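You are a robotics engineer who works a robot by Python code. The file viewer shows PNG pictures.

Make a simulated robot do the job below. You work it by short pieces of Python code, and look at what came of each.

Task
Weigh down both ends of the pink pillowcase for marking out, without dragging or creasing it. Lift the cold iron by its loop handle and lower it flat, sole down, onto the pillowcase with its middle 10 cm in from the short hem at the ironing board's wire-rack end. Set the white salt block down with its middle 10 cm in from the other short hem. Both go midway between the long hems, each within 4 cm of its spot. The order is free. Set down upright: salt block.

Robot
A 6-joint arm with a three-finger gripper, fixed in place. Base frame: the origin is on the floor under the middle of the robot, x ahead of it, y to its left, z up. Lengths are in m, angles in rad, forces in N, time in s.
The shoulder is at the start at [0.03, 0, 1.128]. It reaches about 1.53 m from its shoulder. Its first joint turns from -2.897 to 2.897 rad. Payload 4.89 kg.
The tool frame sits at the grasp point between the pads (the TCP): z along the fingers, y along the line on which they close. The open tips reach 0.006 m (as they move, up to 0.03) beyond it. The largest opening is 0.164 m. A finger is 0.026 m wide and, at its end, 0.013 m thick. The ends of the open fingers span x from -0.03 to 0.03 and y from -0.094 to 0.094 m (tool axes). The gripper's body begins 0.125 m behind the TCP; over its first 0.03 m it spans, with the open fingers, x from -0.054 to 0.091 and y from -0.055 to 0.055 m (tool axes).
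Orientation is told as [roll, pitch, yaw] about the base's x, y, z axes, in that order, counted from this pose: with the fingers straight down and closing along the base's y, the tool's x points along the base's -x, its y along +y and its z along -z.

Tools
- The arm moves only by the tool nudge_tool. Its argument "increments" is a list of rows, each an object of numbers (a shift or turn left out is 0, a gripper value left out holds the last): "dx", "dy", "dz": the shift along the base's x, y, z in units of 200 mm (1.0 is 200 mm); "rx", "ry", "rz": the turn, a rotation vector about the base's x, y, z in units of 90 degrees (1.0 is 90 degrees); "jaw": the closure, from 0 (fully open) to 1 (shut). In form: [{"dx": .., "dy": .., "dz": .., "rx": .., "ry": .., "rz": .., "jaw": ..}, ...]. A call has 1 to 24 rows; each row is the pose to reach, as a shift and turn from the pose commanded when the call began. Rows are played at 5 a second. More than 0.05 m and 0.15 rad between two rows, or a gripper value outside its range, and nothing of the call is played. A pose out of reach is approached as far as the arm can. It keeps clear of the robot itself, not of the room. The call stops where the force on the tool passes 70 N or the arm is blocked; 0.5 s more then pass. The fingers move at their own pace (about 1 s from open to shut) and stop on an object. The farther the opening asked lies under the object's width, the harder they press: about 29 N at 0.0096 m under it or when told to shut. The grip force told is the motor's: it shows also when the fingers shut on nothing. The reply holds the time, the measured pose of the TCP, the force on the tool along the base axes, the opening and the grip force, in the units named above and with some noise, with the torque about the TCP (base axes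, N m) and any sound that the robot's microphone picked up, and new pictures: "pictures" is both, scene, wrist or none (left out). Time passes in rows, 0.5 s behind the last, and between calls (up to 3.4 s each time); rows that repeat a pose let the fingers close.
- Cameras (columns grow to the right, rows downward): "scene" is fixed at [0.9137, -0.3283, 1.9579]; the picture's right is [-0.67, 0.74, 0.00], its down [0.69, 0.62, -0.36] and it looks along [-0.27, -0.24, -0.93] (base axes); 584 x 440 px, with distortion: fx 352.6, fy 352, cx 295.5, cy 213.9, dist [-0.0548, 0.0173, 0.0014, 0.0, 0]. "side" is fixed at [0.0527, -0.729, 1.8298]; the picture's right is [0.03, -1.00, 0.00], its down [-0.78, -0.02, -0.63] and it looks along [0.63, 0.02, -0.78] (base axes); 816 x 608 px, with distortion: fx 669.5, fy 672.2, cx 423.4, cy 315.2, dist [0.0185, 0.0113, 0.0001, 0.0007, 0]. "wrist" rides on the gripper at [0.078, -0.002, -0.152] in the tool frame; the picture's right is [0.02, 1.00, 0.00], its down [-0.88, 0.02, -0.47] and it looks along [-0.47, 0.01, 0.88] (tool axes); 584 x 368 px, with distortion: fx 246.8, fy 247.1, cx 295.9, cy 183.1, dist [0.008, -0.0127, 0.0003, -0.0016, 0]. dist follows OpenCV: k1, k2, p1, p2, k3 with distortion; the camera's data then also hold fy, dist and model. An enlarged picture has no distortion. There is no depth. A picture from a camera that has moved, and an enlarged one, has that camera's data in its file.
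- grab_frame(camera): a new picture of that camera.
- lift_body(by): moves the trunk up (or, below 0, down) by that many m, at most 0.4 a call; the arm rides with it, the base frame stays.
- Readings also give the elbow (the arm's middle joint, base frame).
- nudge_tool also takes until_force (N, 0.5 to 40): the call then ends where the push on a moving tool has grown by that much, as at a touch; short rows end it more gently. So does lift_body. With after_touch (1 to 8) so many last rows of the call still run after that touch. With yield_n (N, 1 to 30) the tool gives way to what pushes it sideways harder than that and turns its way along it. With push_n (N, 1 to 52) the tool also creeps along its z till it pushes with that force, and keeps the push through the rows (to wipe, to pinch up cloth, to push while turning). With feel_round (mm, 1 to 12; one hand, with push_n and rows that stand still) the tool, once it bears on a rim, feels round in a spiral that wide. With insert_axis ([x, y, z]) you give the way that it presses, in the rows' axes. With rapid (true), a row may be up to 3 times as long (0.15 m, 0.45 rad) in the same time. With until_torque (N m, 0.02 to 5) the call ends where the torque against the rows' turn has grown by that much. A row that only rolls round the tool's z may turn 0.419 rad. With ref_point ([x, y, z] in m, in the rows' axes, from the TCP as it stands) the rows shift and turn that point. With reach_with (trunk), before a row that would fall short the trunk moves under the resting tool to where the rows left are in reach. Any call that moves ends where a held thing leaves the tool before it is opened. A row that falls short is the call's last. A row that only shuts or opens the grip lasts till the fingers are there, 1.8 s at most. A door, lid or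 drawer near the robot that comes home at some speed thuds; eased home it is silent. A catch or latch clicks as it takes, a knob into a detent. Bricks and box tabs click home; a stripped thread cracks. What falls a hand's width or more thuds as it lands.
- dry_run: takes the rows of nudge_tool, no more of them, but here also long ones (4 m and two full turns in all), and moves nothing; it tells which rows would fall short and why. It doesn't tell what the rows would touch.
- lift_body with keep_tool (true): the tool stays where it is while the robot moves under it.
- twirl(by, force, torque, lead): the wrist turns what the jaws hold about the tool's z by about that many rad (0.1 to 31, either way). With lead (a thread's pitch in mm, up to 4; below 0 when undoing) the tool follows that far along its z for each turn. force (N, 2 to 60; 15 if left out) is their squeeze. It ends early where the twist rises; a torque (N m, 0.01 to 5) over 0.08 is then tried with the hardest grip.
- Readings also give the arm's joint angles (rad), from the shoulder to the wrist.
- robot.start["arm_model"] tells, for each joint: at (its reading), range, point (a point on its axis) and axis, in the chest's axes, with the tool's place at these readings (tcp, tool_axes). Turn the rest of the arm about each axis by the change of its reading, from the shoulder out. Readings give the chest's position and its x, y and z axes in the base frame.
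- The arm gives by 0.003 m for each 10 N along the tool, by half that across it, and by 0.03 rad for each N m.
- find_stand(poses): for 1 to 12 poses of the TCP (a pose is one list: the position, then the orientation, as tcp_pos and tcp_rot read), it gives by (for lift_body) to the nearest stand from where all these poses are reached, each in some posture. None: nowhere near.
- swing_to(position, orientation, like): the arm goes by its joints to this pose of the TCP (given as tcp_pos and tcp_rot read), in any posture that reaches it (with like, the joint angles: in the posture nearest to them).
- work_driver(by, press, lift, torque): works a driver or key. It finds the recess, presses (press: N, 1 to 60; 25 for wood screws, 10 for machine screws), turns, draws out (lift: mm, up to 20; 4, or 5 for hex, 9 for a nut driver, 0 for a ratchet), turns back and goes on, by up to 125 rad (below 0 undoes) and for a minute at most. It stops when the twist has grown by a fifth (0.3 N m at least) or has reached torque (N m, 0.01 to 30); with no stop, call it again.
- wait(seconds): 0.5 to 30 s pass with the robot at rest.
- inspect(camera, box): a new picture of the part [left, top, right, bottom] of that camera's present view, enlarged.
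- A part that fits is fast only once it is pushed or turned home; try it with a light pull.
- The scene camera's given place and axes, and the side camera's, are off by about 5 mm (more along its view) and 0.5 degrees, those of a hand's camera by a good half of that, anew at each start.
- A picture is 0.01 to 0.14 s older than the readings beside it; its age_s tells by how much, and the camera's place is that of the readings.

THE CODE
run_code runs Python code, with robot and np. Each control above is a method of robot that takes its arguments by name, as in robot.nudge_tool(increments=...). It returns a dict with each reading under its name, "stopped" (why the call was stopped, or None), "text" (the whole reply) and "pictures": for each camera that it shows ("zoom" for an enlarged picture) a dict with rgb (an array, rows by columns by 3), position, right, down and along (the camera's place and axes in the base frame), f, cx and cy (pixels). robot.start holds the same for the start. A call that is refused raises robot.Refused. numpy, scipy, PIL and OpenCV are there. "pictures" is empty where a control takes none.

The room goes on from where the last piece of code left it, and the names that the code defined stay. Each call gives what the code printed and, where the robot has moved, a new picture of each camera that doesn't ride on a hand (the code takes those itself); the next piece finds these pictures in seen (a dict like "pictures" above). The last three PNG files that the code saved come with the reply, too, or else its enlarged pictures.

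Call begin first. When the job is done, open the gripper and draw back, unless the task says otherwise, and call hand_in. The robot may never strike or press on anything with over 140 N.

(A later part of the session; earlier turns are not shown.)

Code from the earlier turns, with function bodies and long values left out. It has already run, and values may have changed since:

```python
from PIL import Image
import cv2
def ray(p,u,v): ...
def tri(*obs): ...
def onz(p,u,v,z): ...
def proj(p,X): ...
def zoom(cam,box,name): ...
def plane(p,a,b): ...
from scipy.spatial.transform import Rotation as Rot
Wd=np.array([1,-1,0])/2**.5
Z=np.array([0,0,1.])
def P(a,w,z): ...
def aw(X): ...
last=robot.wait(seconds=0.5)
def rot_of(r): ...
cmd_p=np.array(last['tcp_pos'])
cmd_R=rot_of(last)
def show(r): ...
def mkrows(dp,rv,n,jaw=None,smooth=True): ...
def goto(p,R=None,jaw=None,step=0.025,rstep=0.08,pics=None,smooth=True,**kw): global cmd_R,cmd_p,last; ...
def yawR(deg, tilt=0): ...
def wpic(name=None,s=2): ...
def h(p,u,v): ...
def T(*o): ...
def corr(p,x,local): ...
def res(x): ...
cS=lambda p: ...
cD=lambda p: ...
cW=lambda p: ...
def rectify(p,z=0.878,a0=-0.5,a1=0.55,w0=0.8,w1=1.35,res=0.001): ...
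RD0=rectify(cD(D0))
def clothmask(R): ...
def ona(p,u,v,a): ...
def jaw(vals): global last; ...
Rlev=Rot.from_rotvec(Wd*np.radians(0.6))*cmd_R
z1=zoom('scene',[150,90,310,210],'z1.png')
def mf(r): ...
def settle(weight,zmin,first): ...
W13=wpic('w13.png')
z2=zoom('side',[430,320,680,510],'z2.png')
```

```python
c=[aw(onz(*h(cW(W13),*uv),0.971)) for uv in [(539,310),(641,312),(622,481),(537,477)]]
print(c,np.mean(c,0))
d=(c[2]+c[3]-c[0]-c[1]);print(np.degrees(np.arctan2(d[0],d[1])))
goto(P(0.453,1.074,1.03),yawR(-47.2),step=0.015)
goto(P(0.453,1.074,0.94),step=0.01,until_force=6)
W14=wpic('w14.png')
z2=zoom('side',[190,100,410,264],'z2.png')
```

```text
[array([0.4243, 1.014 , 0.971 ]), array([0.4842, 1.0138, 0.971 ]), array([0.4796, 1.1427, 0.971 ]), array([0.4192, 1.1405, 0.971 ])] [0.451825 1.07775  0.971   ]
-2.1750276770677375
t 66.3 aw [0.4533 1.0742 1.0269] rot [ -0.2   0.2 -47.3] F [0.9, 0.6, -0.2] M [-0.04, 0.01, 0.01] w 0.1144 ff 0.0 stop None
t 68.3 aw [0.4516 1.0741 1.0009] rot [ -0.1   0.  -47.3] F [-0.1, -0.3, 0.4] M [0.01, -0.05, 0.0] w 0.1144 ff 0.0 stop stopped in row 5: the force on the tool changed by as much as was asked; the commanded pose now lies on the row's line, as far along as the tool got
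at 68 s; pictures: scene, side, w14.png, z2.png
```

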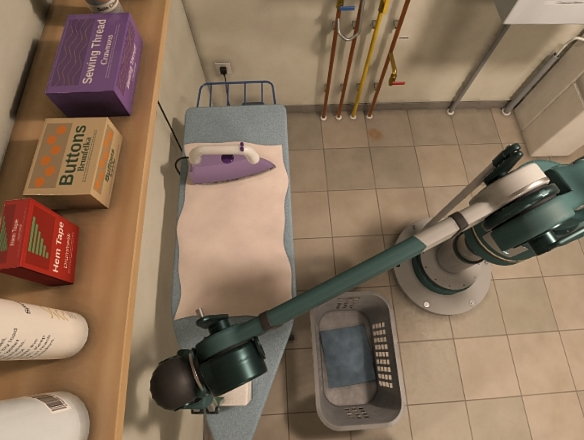

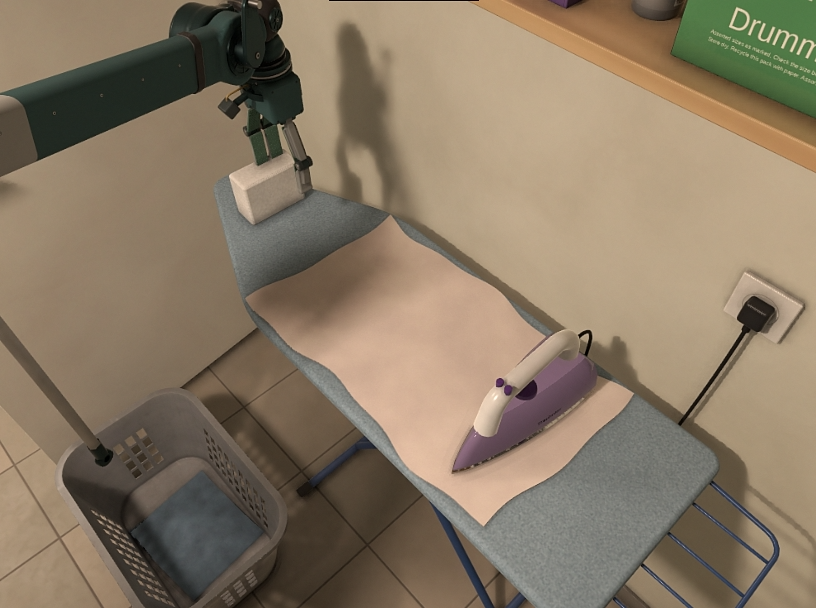

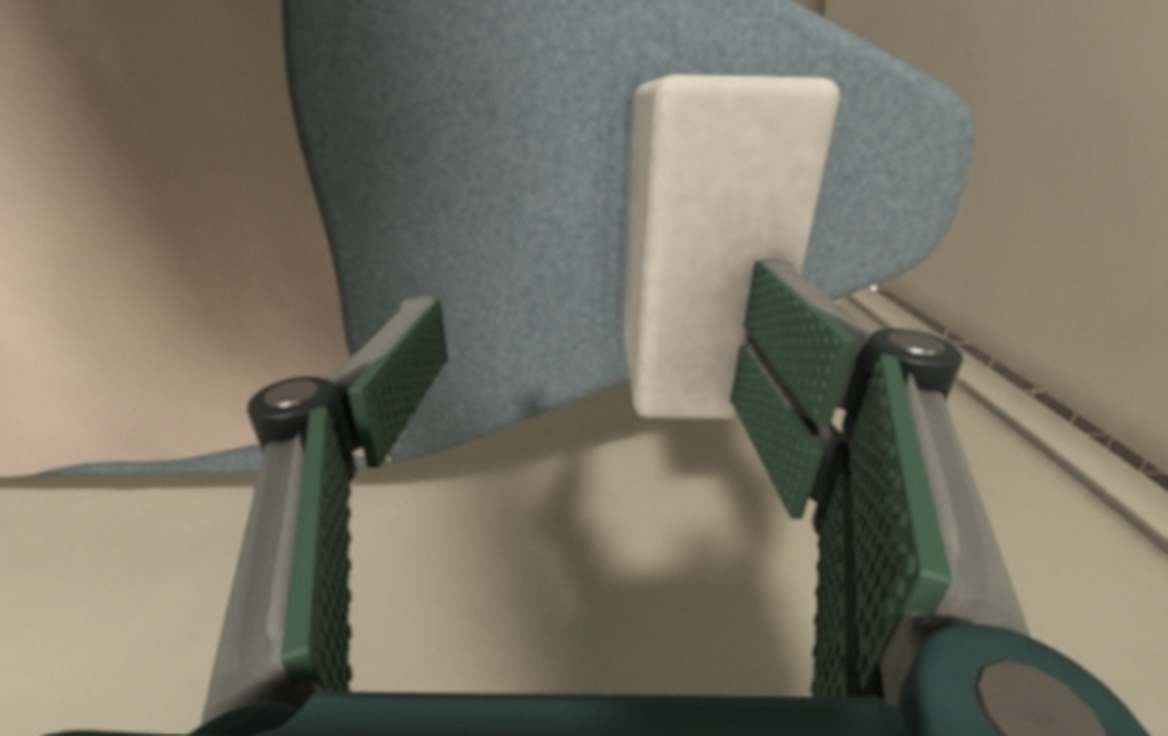

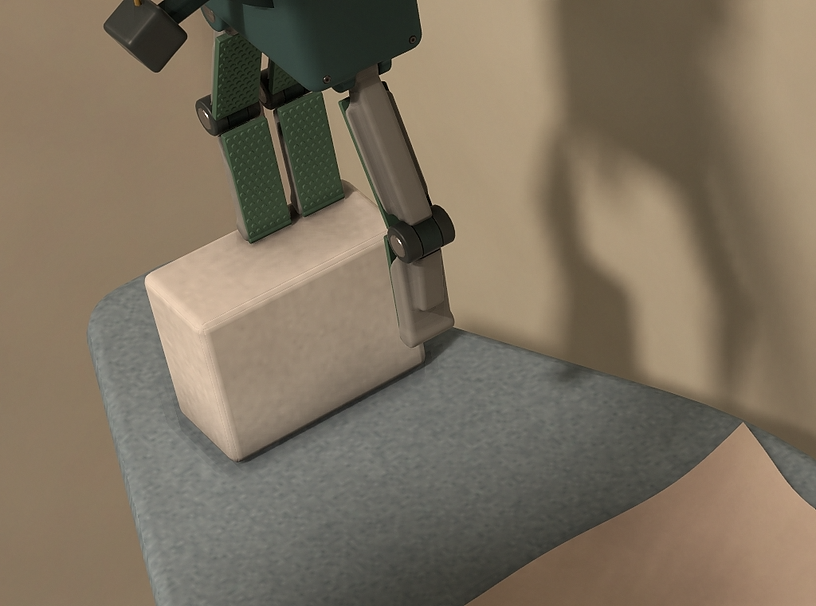

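```python
print(last['text'])
goto(P(0.452,1.074,1.04),yawR(-47.2),step=0.008)
goto(P(0.49,1.0,1.06),step=0.015)
W15=wpic('w15.png')
z2=zoom('side',[190,100,410,264],'z2.png')
robot.wait(seconds=2)
W16=wpic('w16.png')
```

```text
time_s: 68.3
tcp_pos: [1.0788, -0.4402, 1.0009]
tcp_rot: [-0.002, 0.0, -0.826]
force: [-0.1, -0.3, 0.4]
moment: [0.01, -0.05, 0.0]
width: 0.1144
finger_force: 0.0
joint angles: [0.396, 1.026, 0.0, 1.822, 0.0, 1.571, 0.429]
elbow: [0.4967, -0.195, 1.4351]
joints allow a turn about the tool's z of: [2.443, -3.316]
trunk travel left (down, up): [-0.175, 0.215]
chest position: [-0.0003, -0.0001, 1.128]
chest axes: [[1.0, 0.0, 0.0], [0.0, 1.0, 0.0], [0.0, 0.0, 1.0]]
stopped in row 5: the force on the tool changed by as much as was asked; the commanded pose now lies on the row's line, as far along as the tool got
t 69.6 aw [0.4542 1.0747 1.0407] rot [ -0.2   0.  -47.3] F [-0.3, -0.2, 0.6] M [-0.08, -0.04, 0.02] w 0.1144 ff 0.2 stop None
t 71.3 aw [0.4919 0.9984 1.0606] rot [ -0.1  -0.2 -46.9] F [-0.6, 1.1, 0.1] M [-0.02, 0.01, -0.02] w 0.1144 ff 0.0 stop None
at 73 s; pictures: scene, side, w15.png, z2.png, w16.png
```

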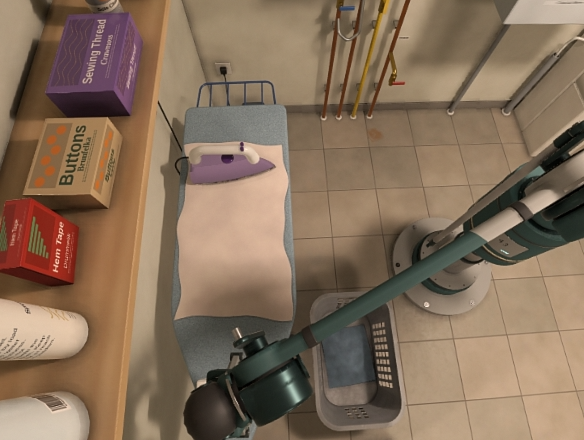

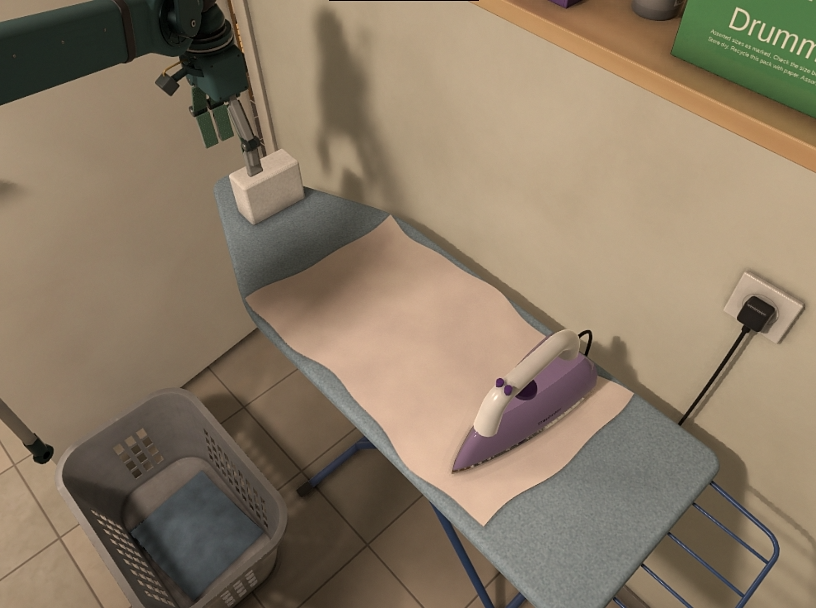

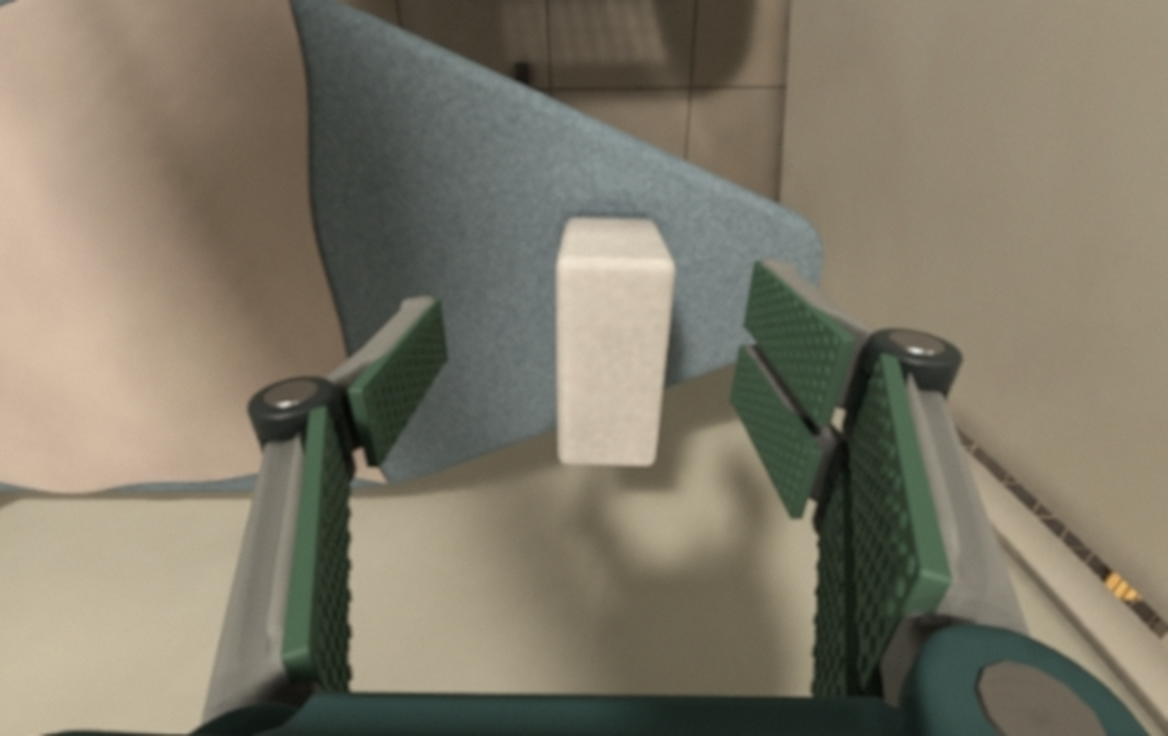

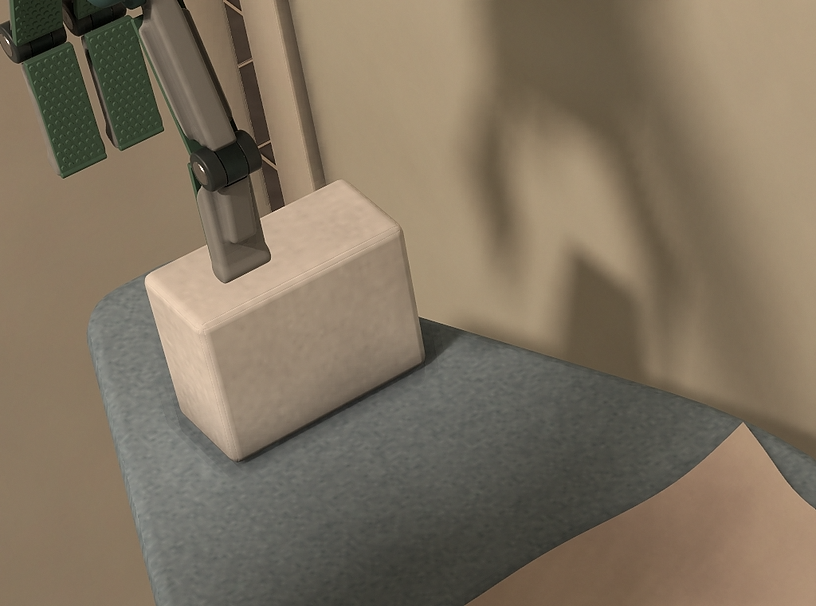

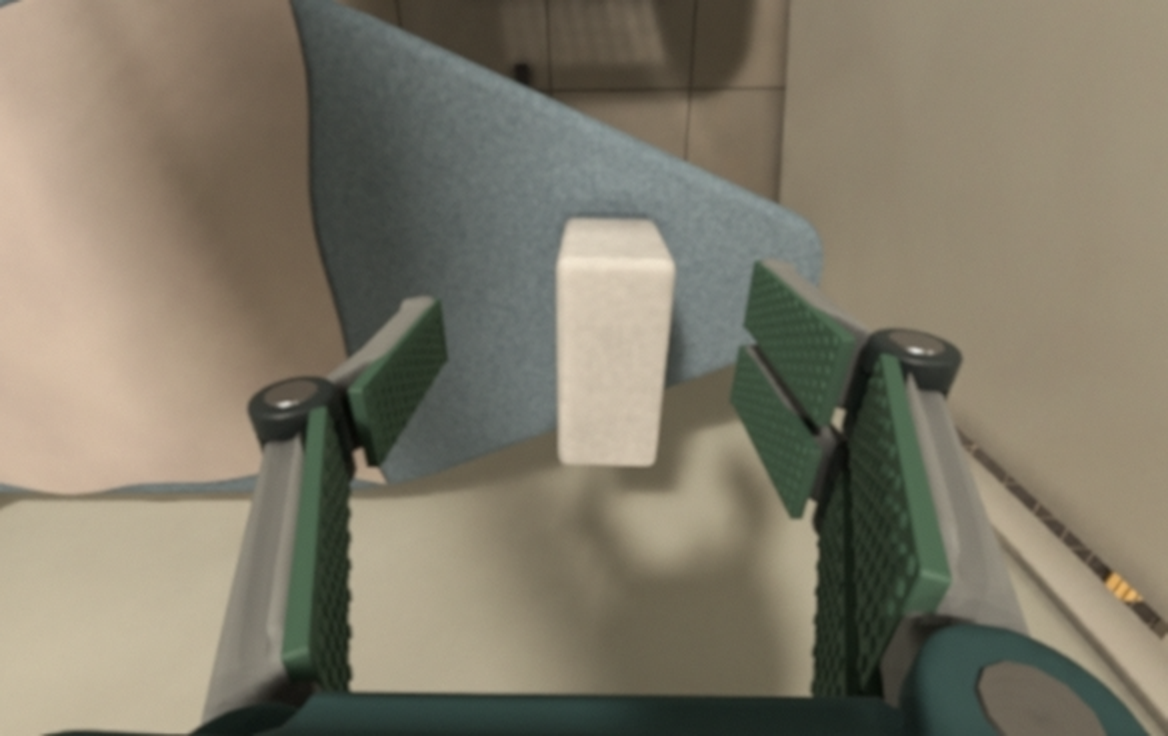

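```python
c=[aw(onz(*h(cW(W16),*uv),0.972)) for uv in [(557,260),(676,262),(656,466),(559,464)]]
B=np.mean(c,0);print(c,B)
d=(c[2]+c[3]-c[0]-c[1]);ang=np.degrees(np.arctan2(d[0],d[1]));print(ang)
print([aw(onz(cD(z2),*uv,0.972)) for uv in [(204,332),(145,277),(339,180),(402,229)]])
goto(P(B[0],B[1]-0.002,1.02),yawR(-45+ang),step=0.012)
W17=wpic('w17.png')
```

```text
[array([0.4755, 0.9926, 0.972 ]), array([0.5347, 0.9942, 0.972 ]), array([0.5314, 1.1235, 0.972 ]), array([0.4711, 1.1213, 0.972 ])] [0.503175 1.0579   0.972   ]
-1.7094828814638825
[array([0.4759, 0.9922, 0.972 ]), array([0.5341, 0.9943, 0.972 ]), array([0.5316, 1.1184, 0.972 ]), array([0.4736, 1.1182, 0.972 ])]
t 74.8 aw [0.5035 1.0561 1.0197] rot [  0.1   0.1 -46.4] F [0.1, 0.1, -0.4] M [0.03, 0.0, -0.01] w 0.1144 ff 0.1 stop None
at 75 s; pictures: scene, side, w17.png
```

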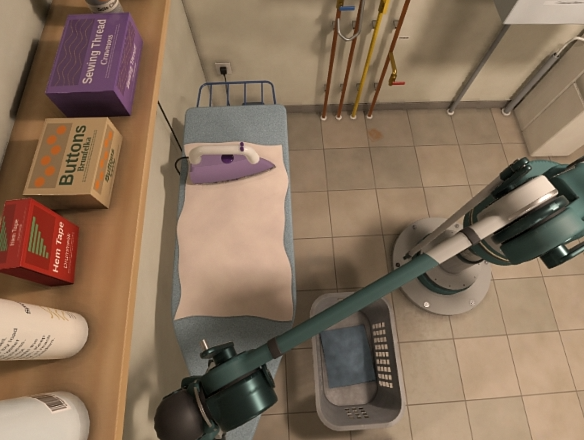

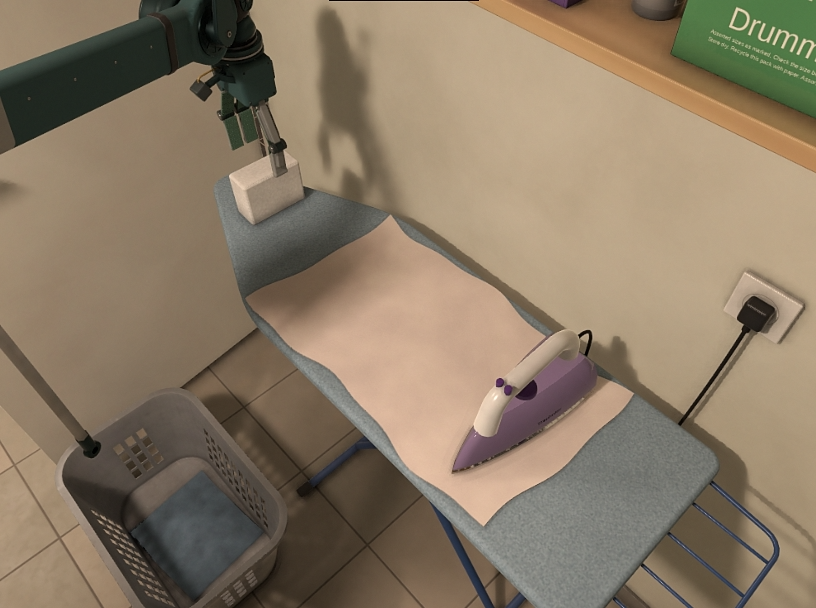

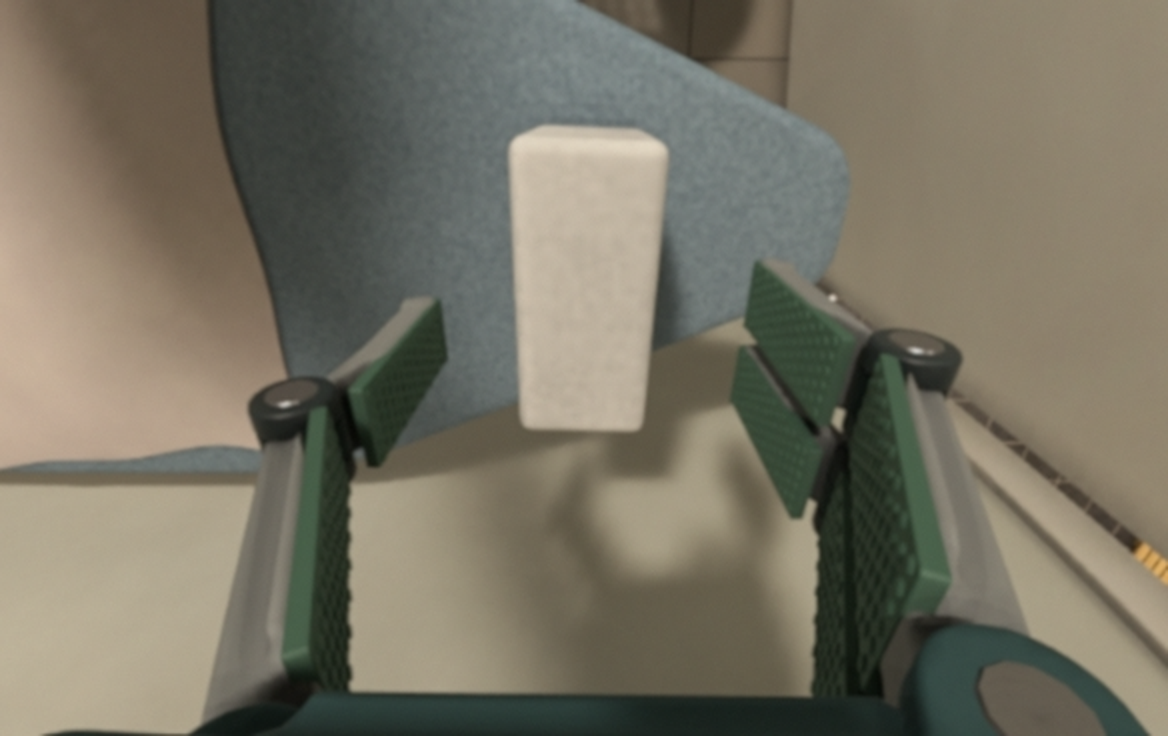

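```python
goto(P(0.501,1.056,1.012),step=0.005)
goto(P(0.501,1.056,0.942),step=0.008,until_force=4)
W18=wpic('w18.png')
z2=zoom('side',[190,100,410,264],'z2.png')
```

```text
t 75.5 aw [0.5038 1.0548 1.0126] rot [  0.2  -0.2 -46.4] F [0.1, 0.5, -0.1] M [0.02, -0.01, -0.01] w 0.1144 ff 0.0 stop None
t 79.0 aw [0.5019 1.0566 0.9439] rot [  0.2  -0.2 -46.4] F [-1.3, 1.3, -0.7] M [-0.05, -0.01, 0.0] w 0.1144 ff 0.2 stop None
at 79 s; pictures: scene, side, w18.png, z2.png
```

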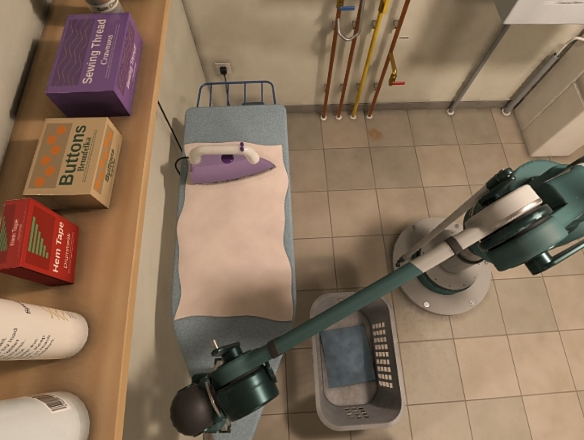

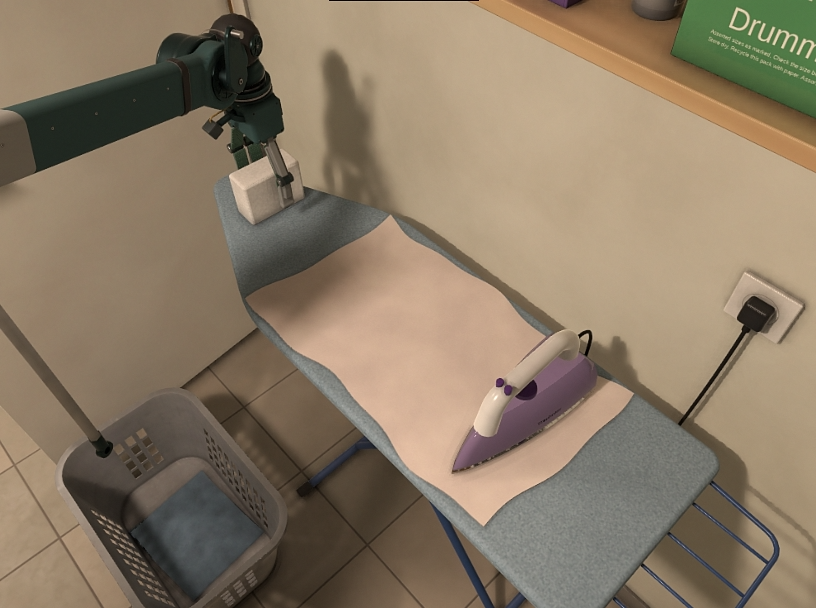

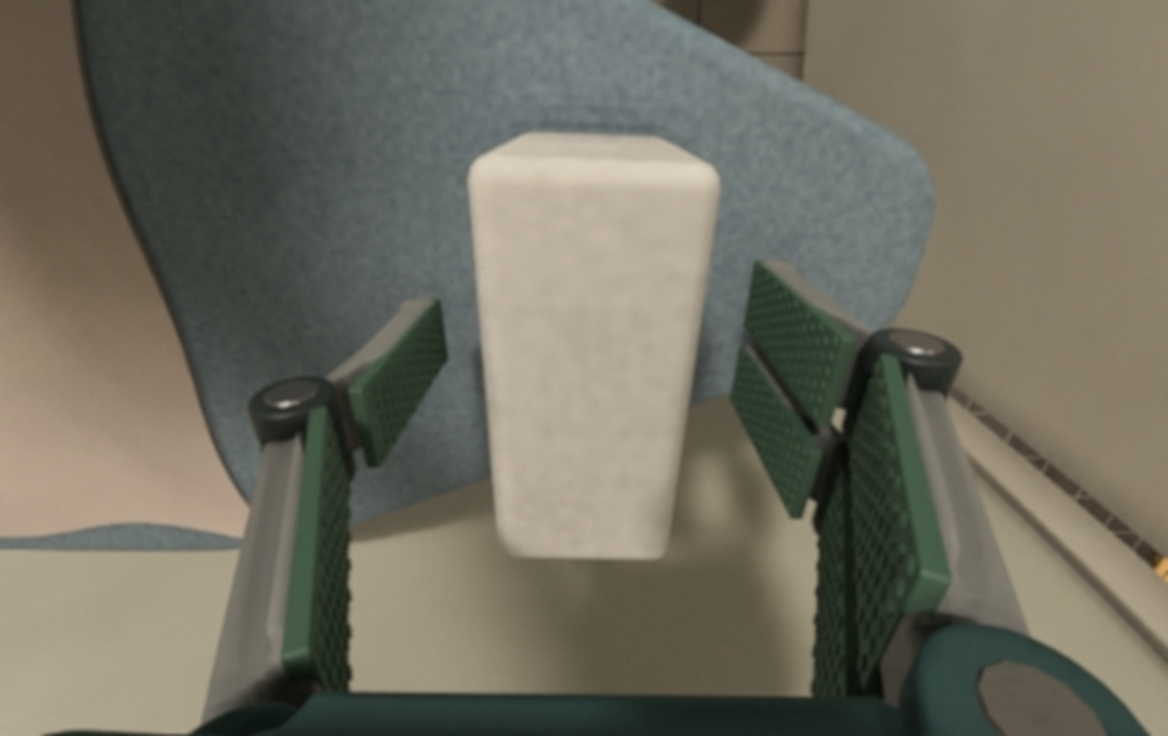

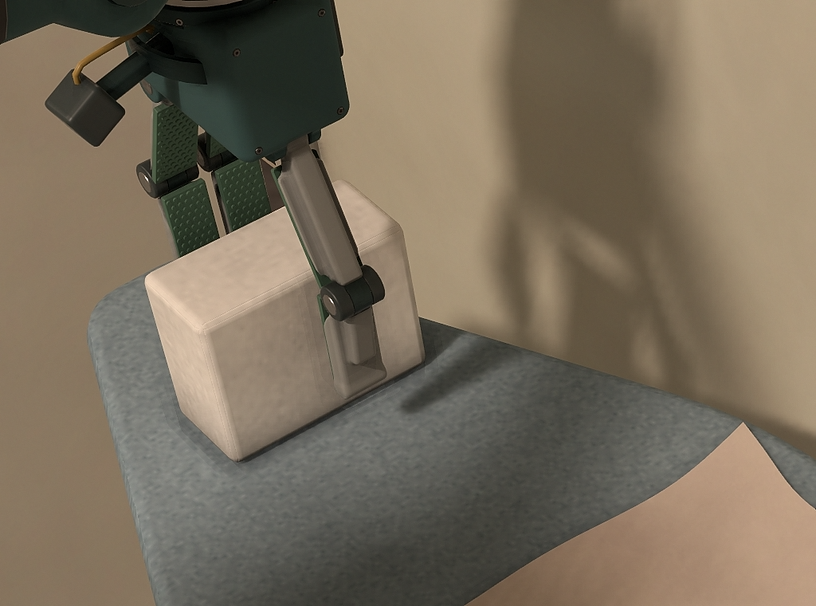

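```python
jaw([0.38,0.46,0.53,0.58,0.61,0.63,0.63])
jaw([0.66,0.70,0.76,0.85,0.85,0.85])
W19=wpic('w19.png')
if 0.05<last['width']<0.07:
    goto(P(0.501,1.056,0.962),step=0.003)
    show(robot.wait(seconds=1))
    W20=wpic('w20.png')
    z2=zoom('side',[190,100,410,264],'z2.png')
```

```text
t 81.6 aw [0.5002 1.0559 0.9431] rot [  0.2  -0.1 -46.5] F [-2.6, -2.7, 0.6] M [-0.07, 0.02, -0.04] w 0.0611 ff 1.6 stop None
['mean force: [-0.43, -0.33, 0.09]']
t 83.8 aw [0.5003 1.056  0.9431] rot [ -0.2  -0.1 -46.7] F [-3.2, -0.7, 2.2] M [0.31, 0.19, 0.01] w 0.0598 ff 28.1 stop None
['mean force: [-2.46, -2.09, 0.1]']
t 86.2 aw [0.5022 1.0566 0.9633] rot [ -0.1  -0.1 -46.6] F [-0.9, -0.5, -14.3] M [-0.04, -0.09, 0.0] w 0.0598 ff 27.8 stop None
t 87.2 aw [0.5021 1.0566 0.963 ] rot [ -0.1  -0.1 -46.6] F [-0.3, 0.5, -14.5] M [0.0, -0.01, -0.01] w 0.0598 ff 28.2 stop None
['mean force: [-0.23, -0.15, -14.7]']
at 87 s; pictures: scene, side, w19.png, w20.png, z2.png
```

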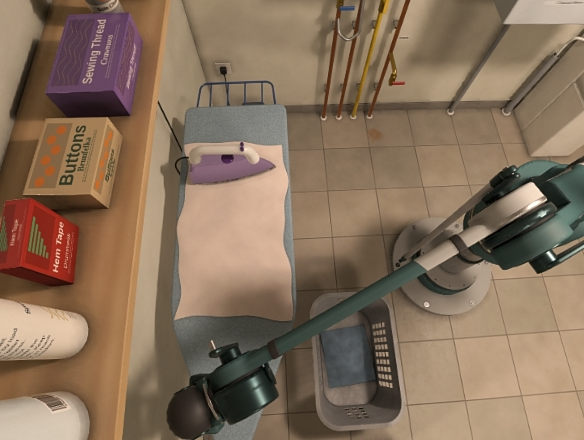

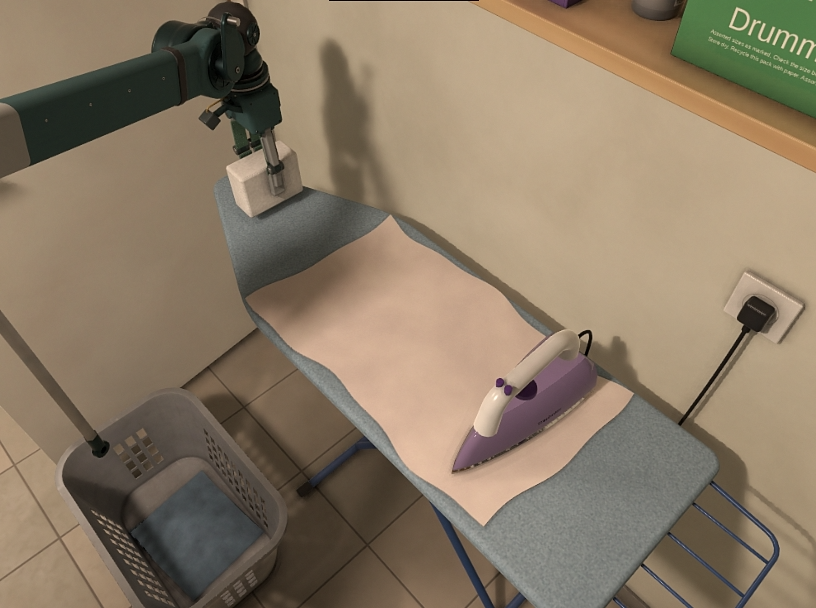

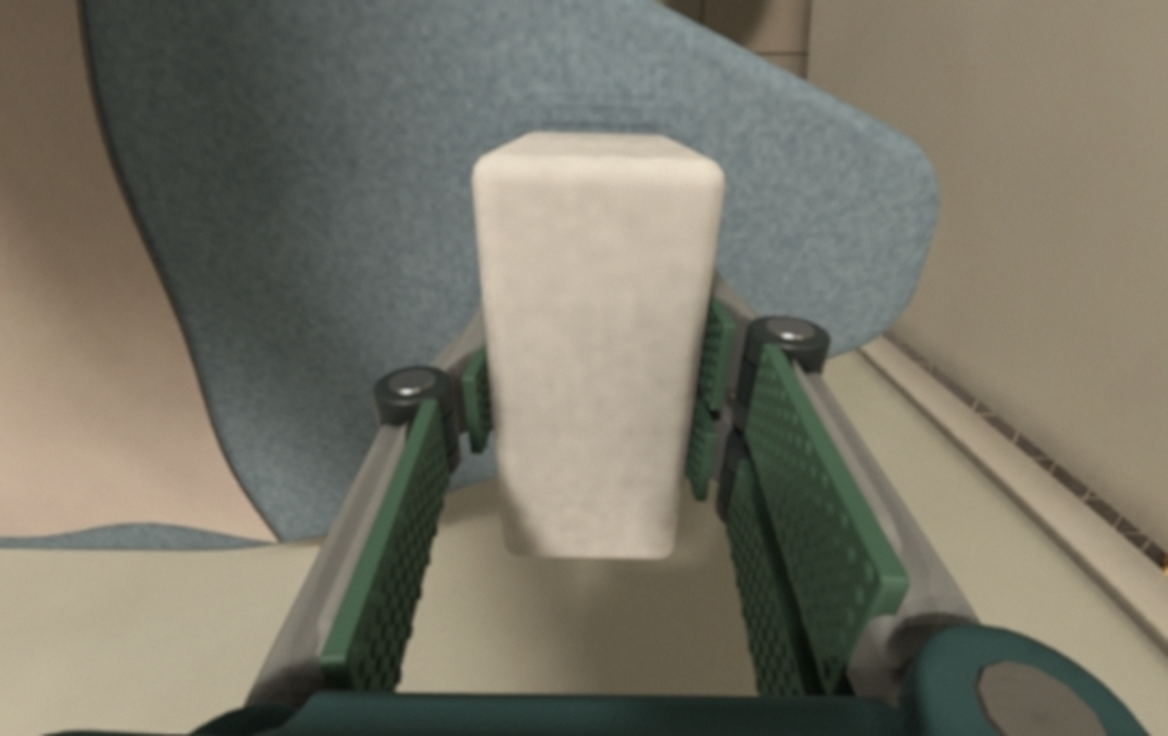

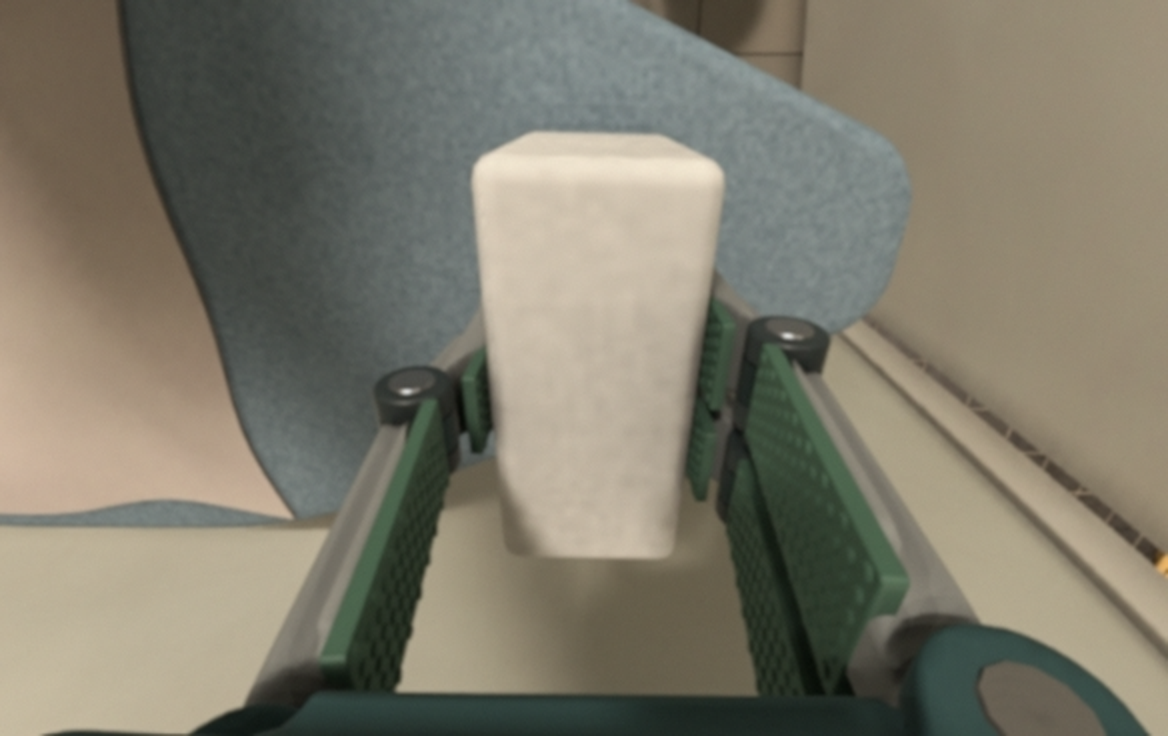

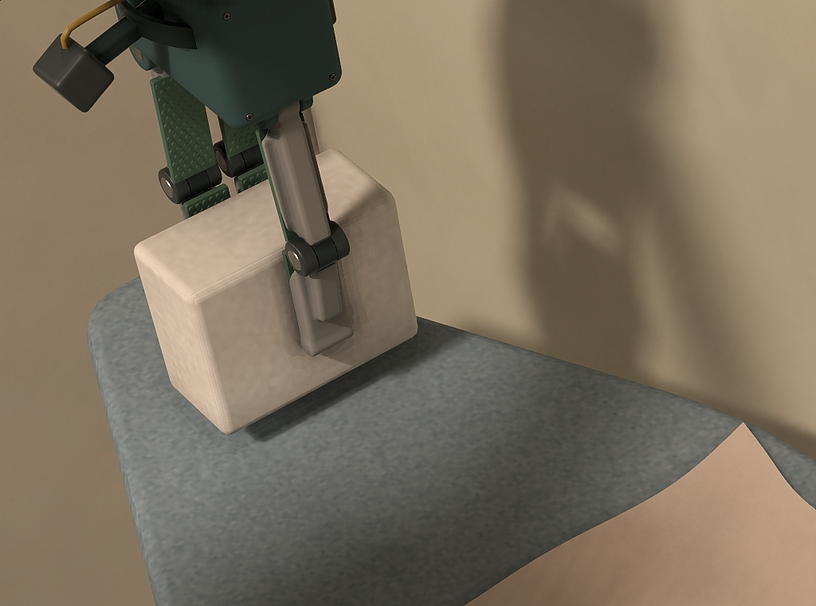

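```python
goto(P(0.501,1.056,0.995),step=0.006)
goto(P(0.207,1.04,0.995),step=0.013)
goto(P(0.207,1.04,0.957),step=0.005)
show(robot.wait(seconds=0.6))
W21=wpic('w21.png')
z2=zoom('side',[230,180,470,360],'z2.png')
```

```text
t 88.6 aw [0.5012 1.0563 0.9959] rot [ -0.2  -0.1 -46.6] F [0.6, -0.9, -15.5] M [0.0, -0.04, 0.01] w 0.0598 ff 27.7 stop None
t 93.6 aw [0.2076 1.0389 0.9954] rot [  0.1   0.2 -46.5] F [0.3, 0.4, -14.3] M [-0.02, -0.04, 0.01] w 0.0598 ff 28.2 stop None
t 95.6 aw [0.2075 1.0397 0.9572] rot [  0.1   0.2 -46.5] F [0.3, -0.2, -14.6] M [-0.03, -0.04, 0.01] w 0.0598 ff 28.1 stop None
t 96.2 aw [0.2075 1.0398 0.9573] rot [ -0.1   0.2 -46.5] F [0.4, -0.1, -13.8] M [-0.05, -0.04, 0.03] w 0.0598 ff 28.1 stop None
['mean force: [0.38, 0.04, -14.58]']
at 96 s; pictures: scene, side, w21.png, z2.png
```

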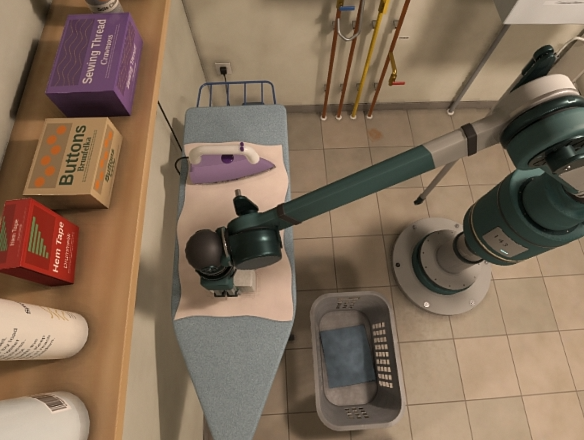

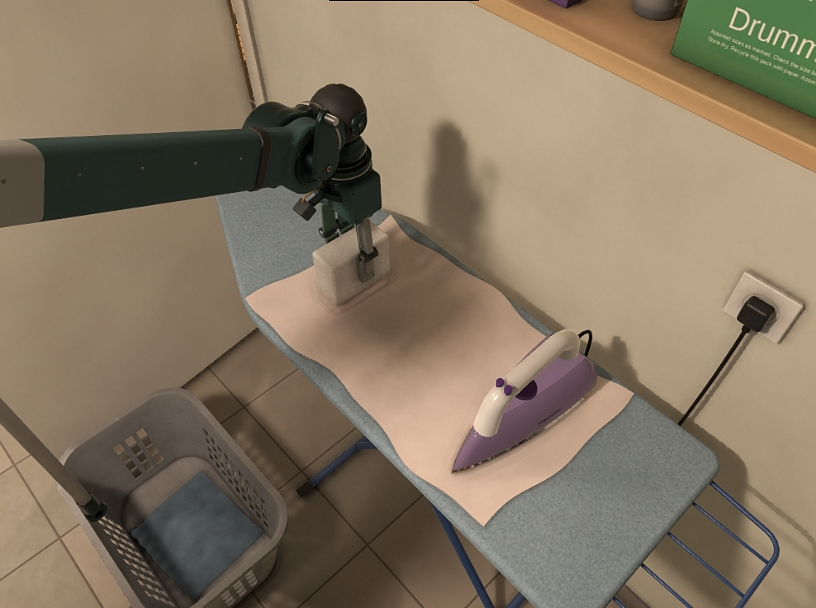

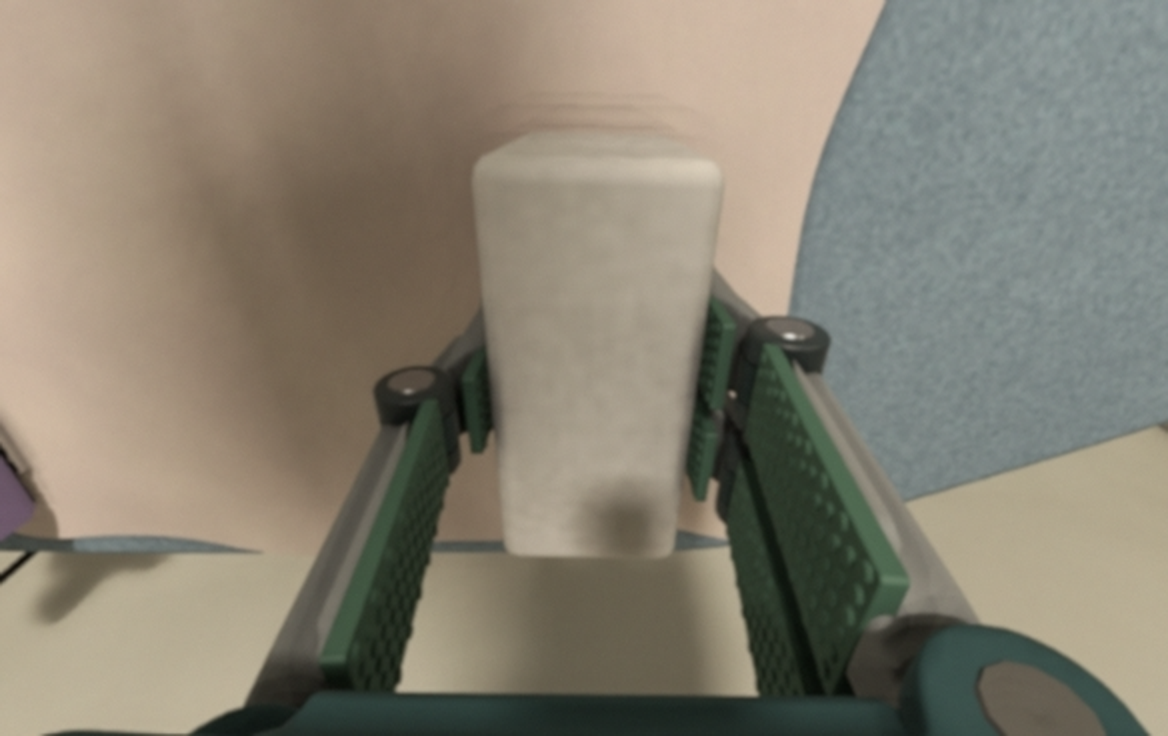

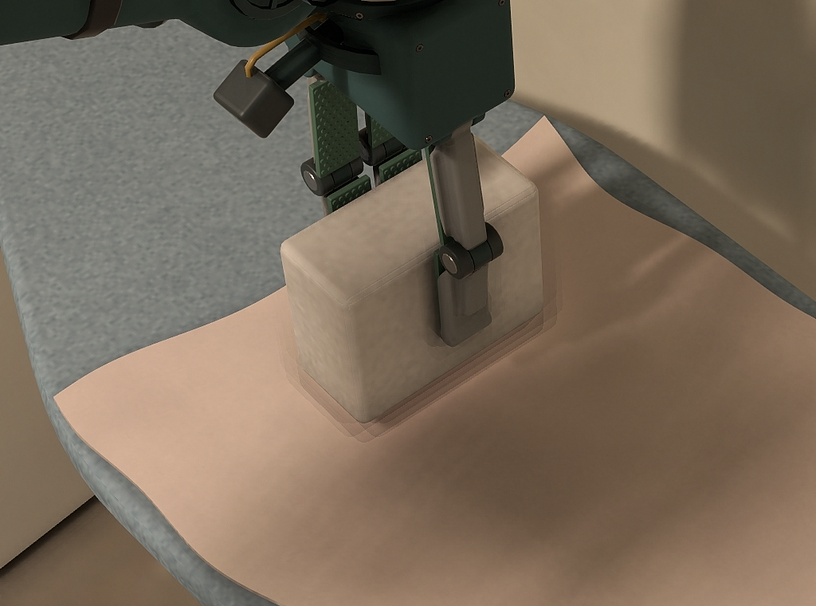

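```python
settle(14.6,0.935,0.947)
f=mf(robot.wait(seconds=0.6));print(f)
if f[2]>-3:
    jaw([0.68,0.65,0.63,0.61,0.58,0.53,0.46,0.38,0.3,0.3])
    goto(P(0.207,1.04,1.04),step=0.012)
    goto(P(0.207,0.95,1.11),yawR(-45),step=0.02)
    W22=wpic('w22.png')
    goto(P(0.14,0.62,1.18),jaw=0.0,step=0.03)
```

```text
t 98.1 aw [0.208  1.0409 0.9477] rot [ -0.1   0.2 -46.5] F [-0.4, 0.7, -13.8] M [-0.01, -0.01, 0.0] w 0.0598 ff 28.2 stop None
  cmd z 0.947 z 0.9477 [ -0.04   0.18 -14.48] [-0.07, -0.06, 0.0]
t 99.4 aw [0.2086 1.0399 0.9459] rot [  0.1   0.2 -46.5] F [-0.1, 0.5, -14.4] M [-0.06, -0.05, -0.02] w 0.0598 ff 28.2 stop None
  cmd z 0.945 z 0.9458 [ -0.09   0.12 -14.27] [-0.04, -0.07, 0.01]
t 100.9 aw [0.2089 1.04   0.9447] rot [ -0.1   0.  -46.5] F [-0.7, 0.0, -13.4] M [-0.11, -0.09, 0.02] w 0.0598 ff 28.4 stop None
  cmd z 0.943 z 0.9445 [  0.47   0.16 -13.76] [-0.09, -0.07, -0.02]
t 102.3 aw [0.2082 1.0401 0.9446] rot [ -0.1   0.1 -46.5] F [-0.7, -0.5, -7.0] M [-0.12, -0.12, 0.06] w 0.0598 ff 28.6 stop None
  cmd z 0.941 z 0.9449 [-0.56  0.86 -5.95] [0.06, 0.01, 0.0]
t 103.4 aw [0.2086 1.0399 0.9449] rot [ -0.1   0.1 -46.5] F [-0.4, -0.3, -5.9] M [-0.4, 0.07, -0.07] w 0.0598 ff 28.0 stop None
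  cmd z 0.94 z 0.9448 [-0.65  0.18 -5.97] [0.0, 0.29, -0.03]
t 104.5 aw [0.2086 1.0399 0.9448] rot [ -0.1   0.1 -46.5] F [-1.0, 1.0, -0.9] M [-0.31, 0.22, 0.0] w 0.0598 ff 28.2 stop None
  cmd z 0.939 z 0.9448 [-0.37 -0.66 -3.13] [-0.24, 0.02, -0.03]
t 105.8 aw [0.2085 1.0397 0.9444] rot [ -0.3  -0.1 -46.6] F [-0.8, -1.2, -2.9] M [0.21, -0.29, 0.01] w 0.0598 ff 28.5 stop None
  cmd z 0.938 z 0.9445 [-0.43 -0.61 -1.94] [-0.07, -0.42, 0.02]
t 106.9 aw [0.2089 1.0396 0.9444] rot [ -0.2   0.1 -46.6] F [0.0, -1.3, 3.2] M [-0.58, 0.5, 0.01] w 0.0598 ff 27.7 stop None
  cmd z 0.937 z 0.9434 [-0.6   0.25 -0.03] [-0.22, 0.09, -0.02]
[-0.41  0.43 -0.57]
t 113.6 aw [0.2083 1.0407 0.9419] rot [ -0.2   0.3 -46.6] F [0.8, -0.3, -0.1] M [-0.02, -0.01, 0.0] w 0.1151 ff 0.1 stop None
['mean force: [-0.03, 0.04, -1.77]']
t 115.8 aw [0.2071 1.0406 1.04  ] rot [  0.1   0.2 -46.6] F [0.4, 0.3, -0.2] M [0.02, 0.0, -0.04] w 0.1151 ff 0.1 stop None
t 117.5 aw [0.2075 0.9489 1.1094] rot [  0.2  -0.2 -44.9] F [-0.2, 0.0, -0.2] M [0.01, 0.03, 0.01] w 0.1151 ff 0.1 stop None
t 120.2 aw [0.1427 0.6184 1.1819] rot [  0.2  -0.1 -44.9] F [0.2, 1.3, 0.6] M [-0.04, -0.01, -0.04] w 0.1641 ff 0.0 stop None
at 120 s; pictures: scene, side, w22.png
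```

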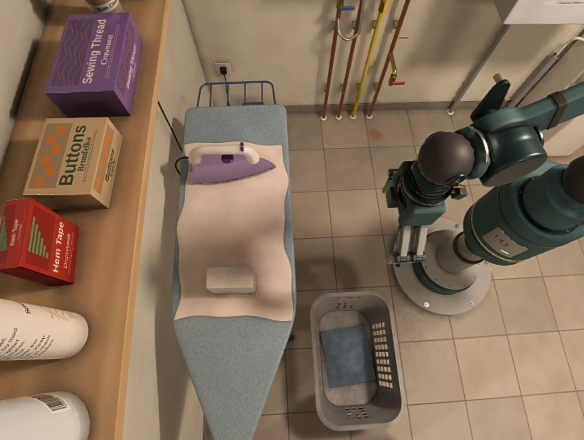

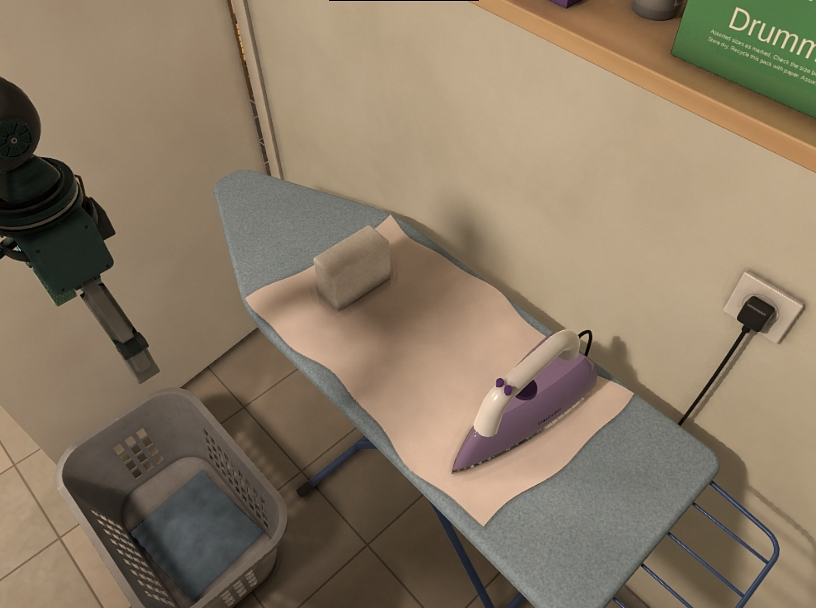

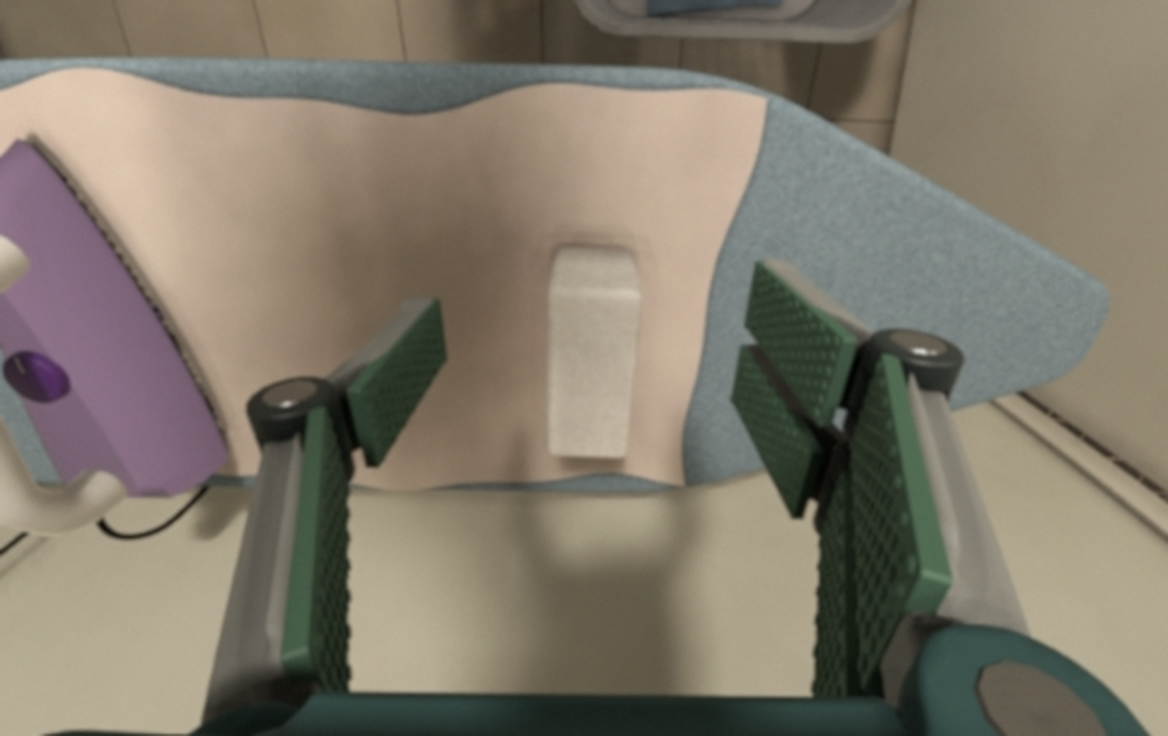

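```python
robot.wait(seconds=4)
S1=robot.grab_frame(camera='scene')['pictures']['scene'];D1=robot.grab_frame(camera='side')['pictures']['side']
c=[aw(onz(*h(cW(W22),*uv),0.974)) for uv in [(549,289),(641,290),(626,459),(549,456)]];print('block',np.mean(c,0))
print('iron tip',aw(onz(cD(D1),452,473,0.881)),aw(onz(cS(S1),276,166,0.881)))
RD1=rectify(cD(D1));out=RD1.copy()
cs,_=cv2.findContours(clothmask(RD0).astype('u1'),cv2.RETR_EXTERNAL,cv2.CHAIN_APPROX_NONE);cv2.drawContours(out,cs,-1,(0,255,0),1)
for a,w in [(-0.187,1.042),(0.207,1.04)]: cv2.circle(out,(int((a+.5)*1000),int((w-.8)*1000)),40,(255,0,0),1)
out2=rectify(cS(S1))
for a,w in [(-0.187,1.042),(0.207,1.04)]: cv2.circle(out2,(int((a+.5)*1000),int((w-.8)*1000)),40,(255,0,0),1)
Image.fromarray(np.vstack([out,out2])).save('r.png')
z=zoom('scene',[165,110,305,215],'z1.png')
z=zoom('side',[230,190,660,540],'z2.png')
```

```text
block [0.212675 1.041275 0.974   ]
iron tip [-0.1852  0.9016  0.881 ] [-0.1871  0.9004  0.881 ]
at 124 s; pictures: scene, side, r.png, z1.png, z2.png
```

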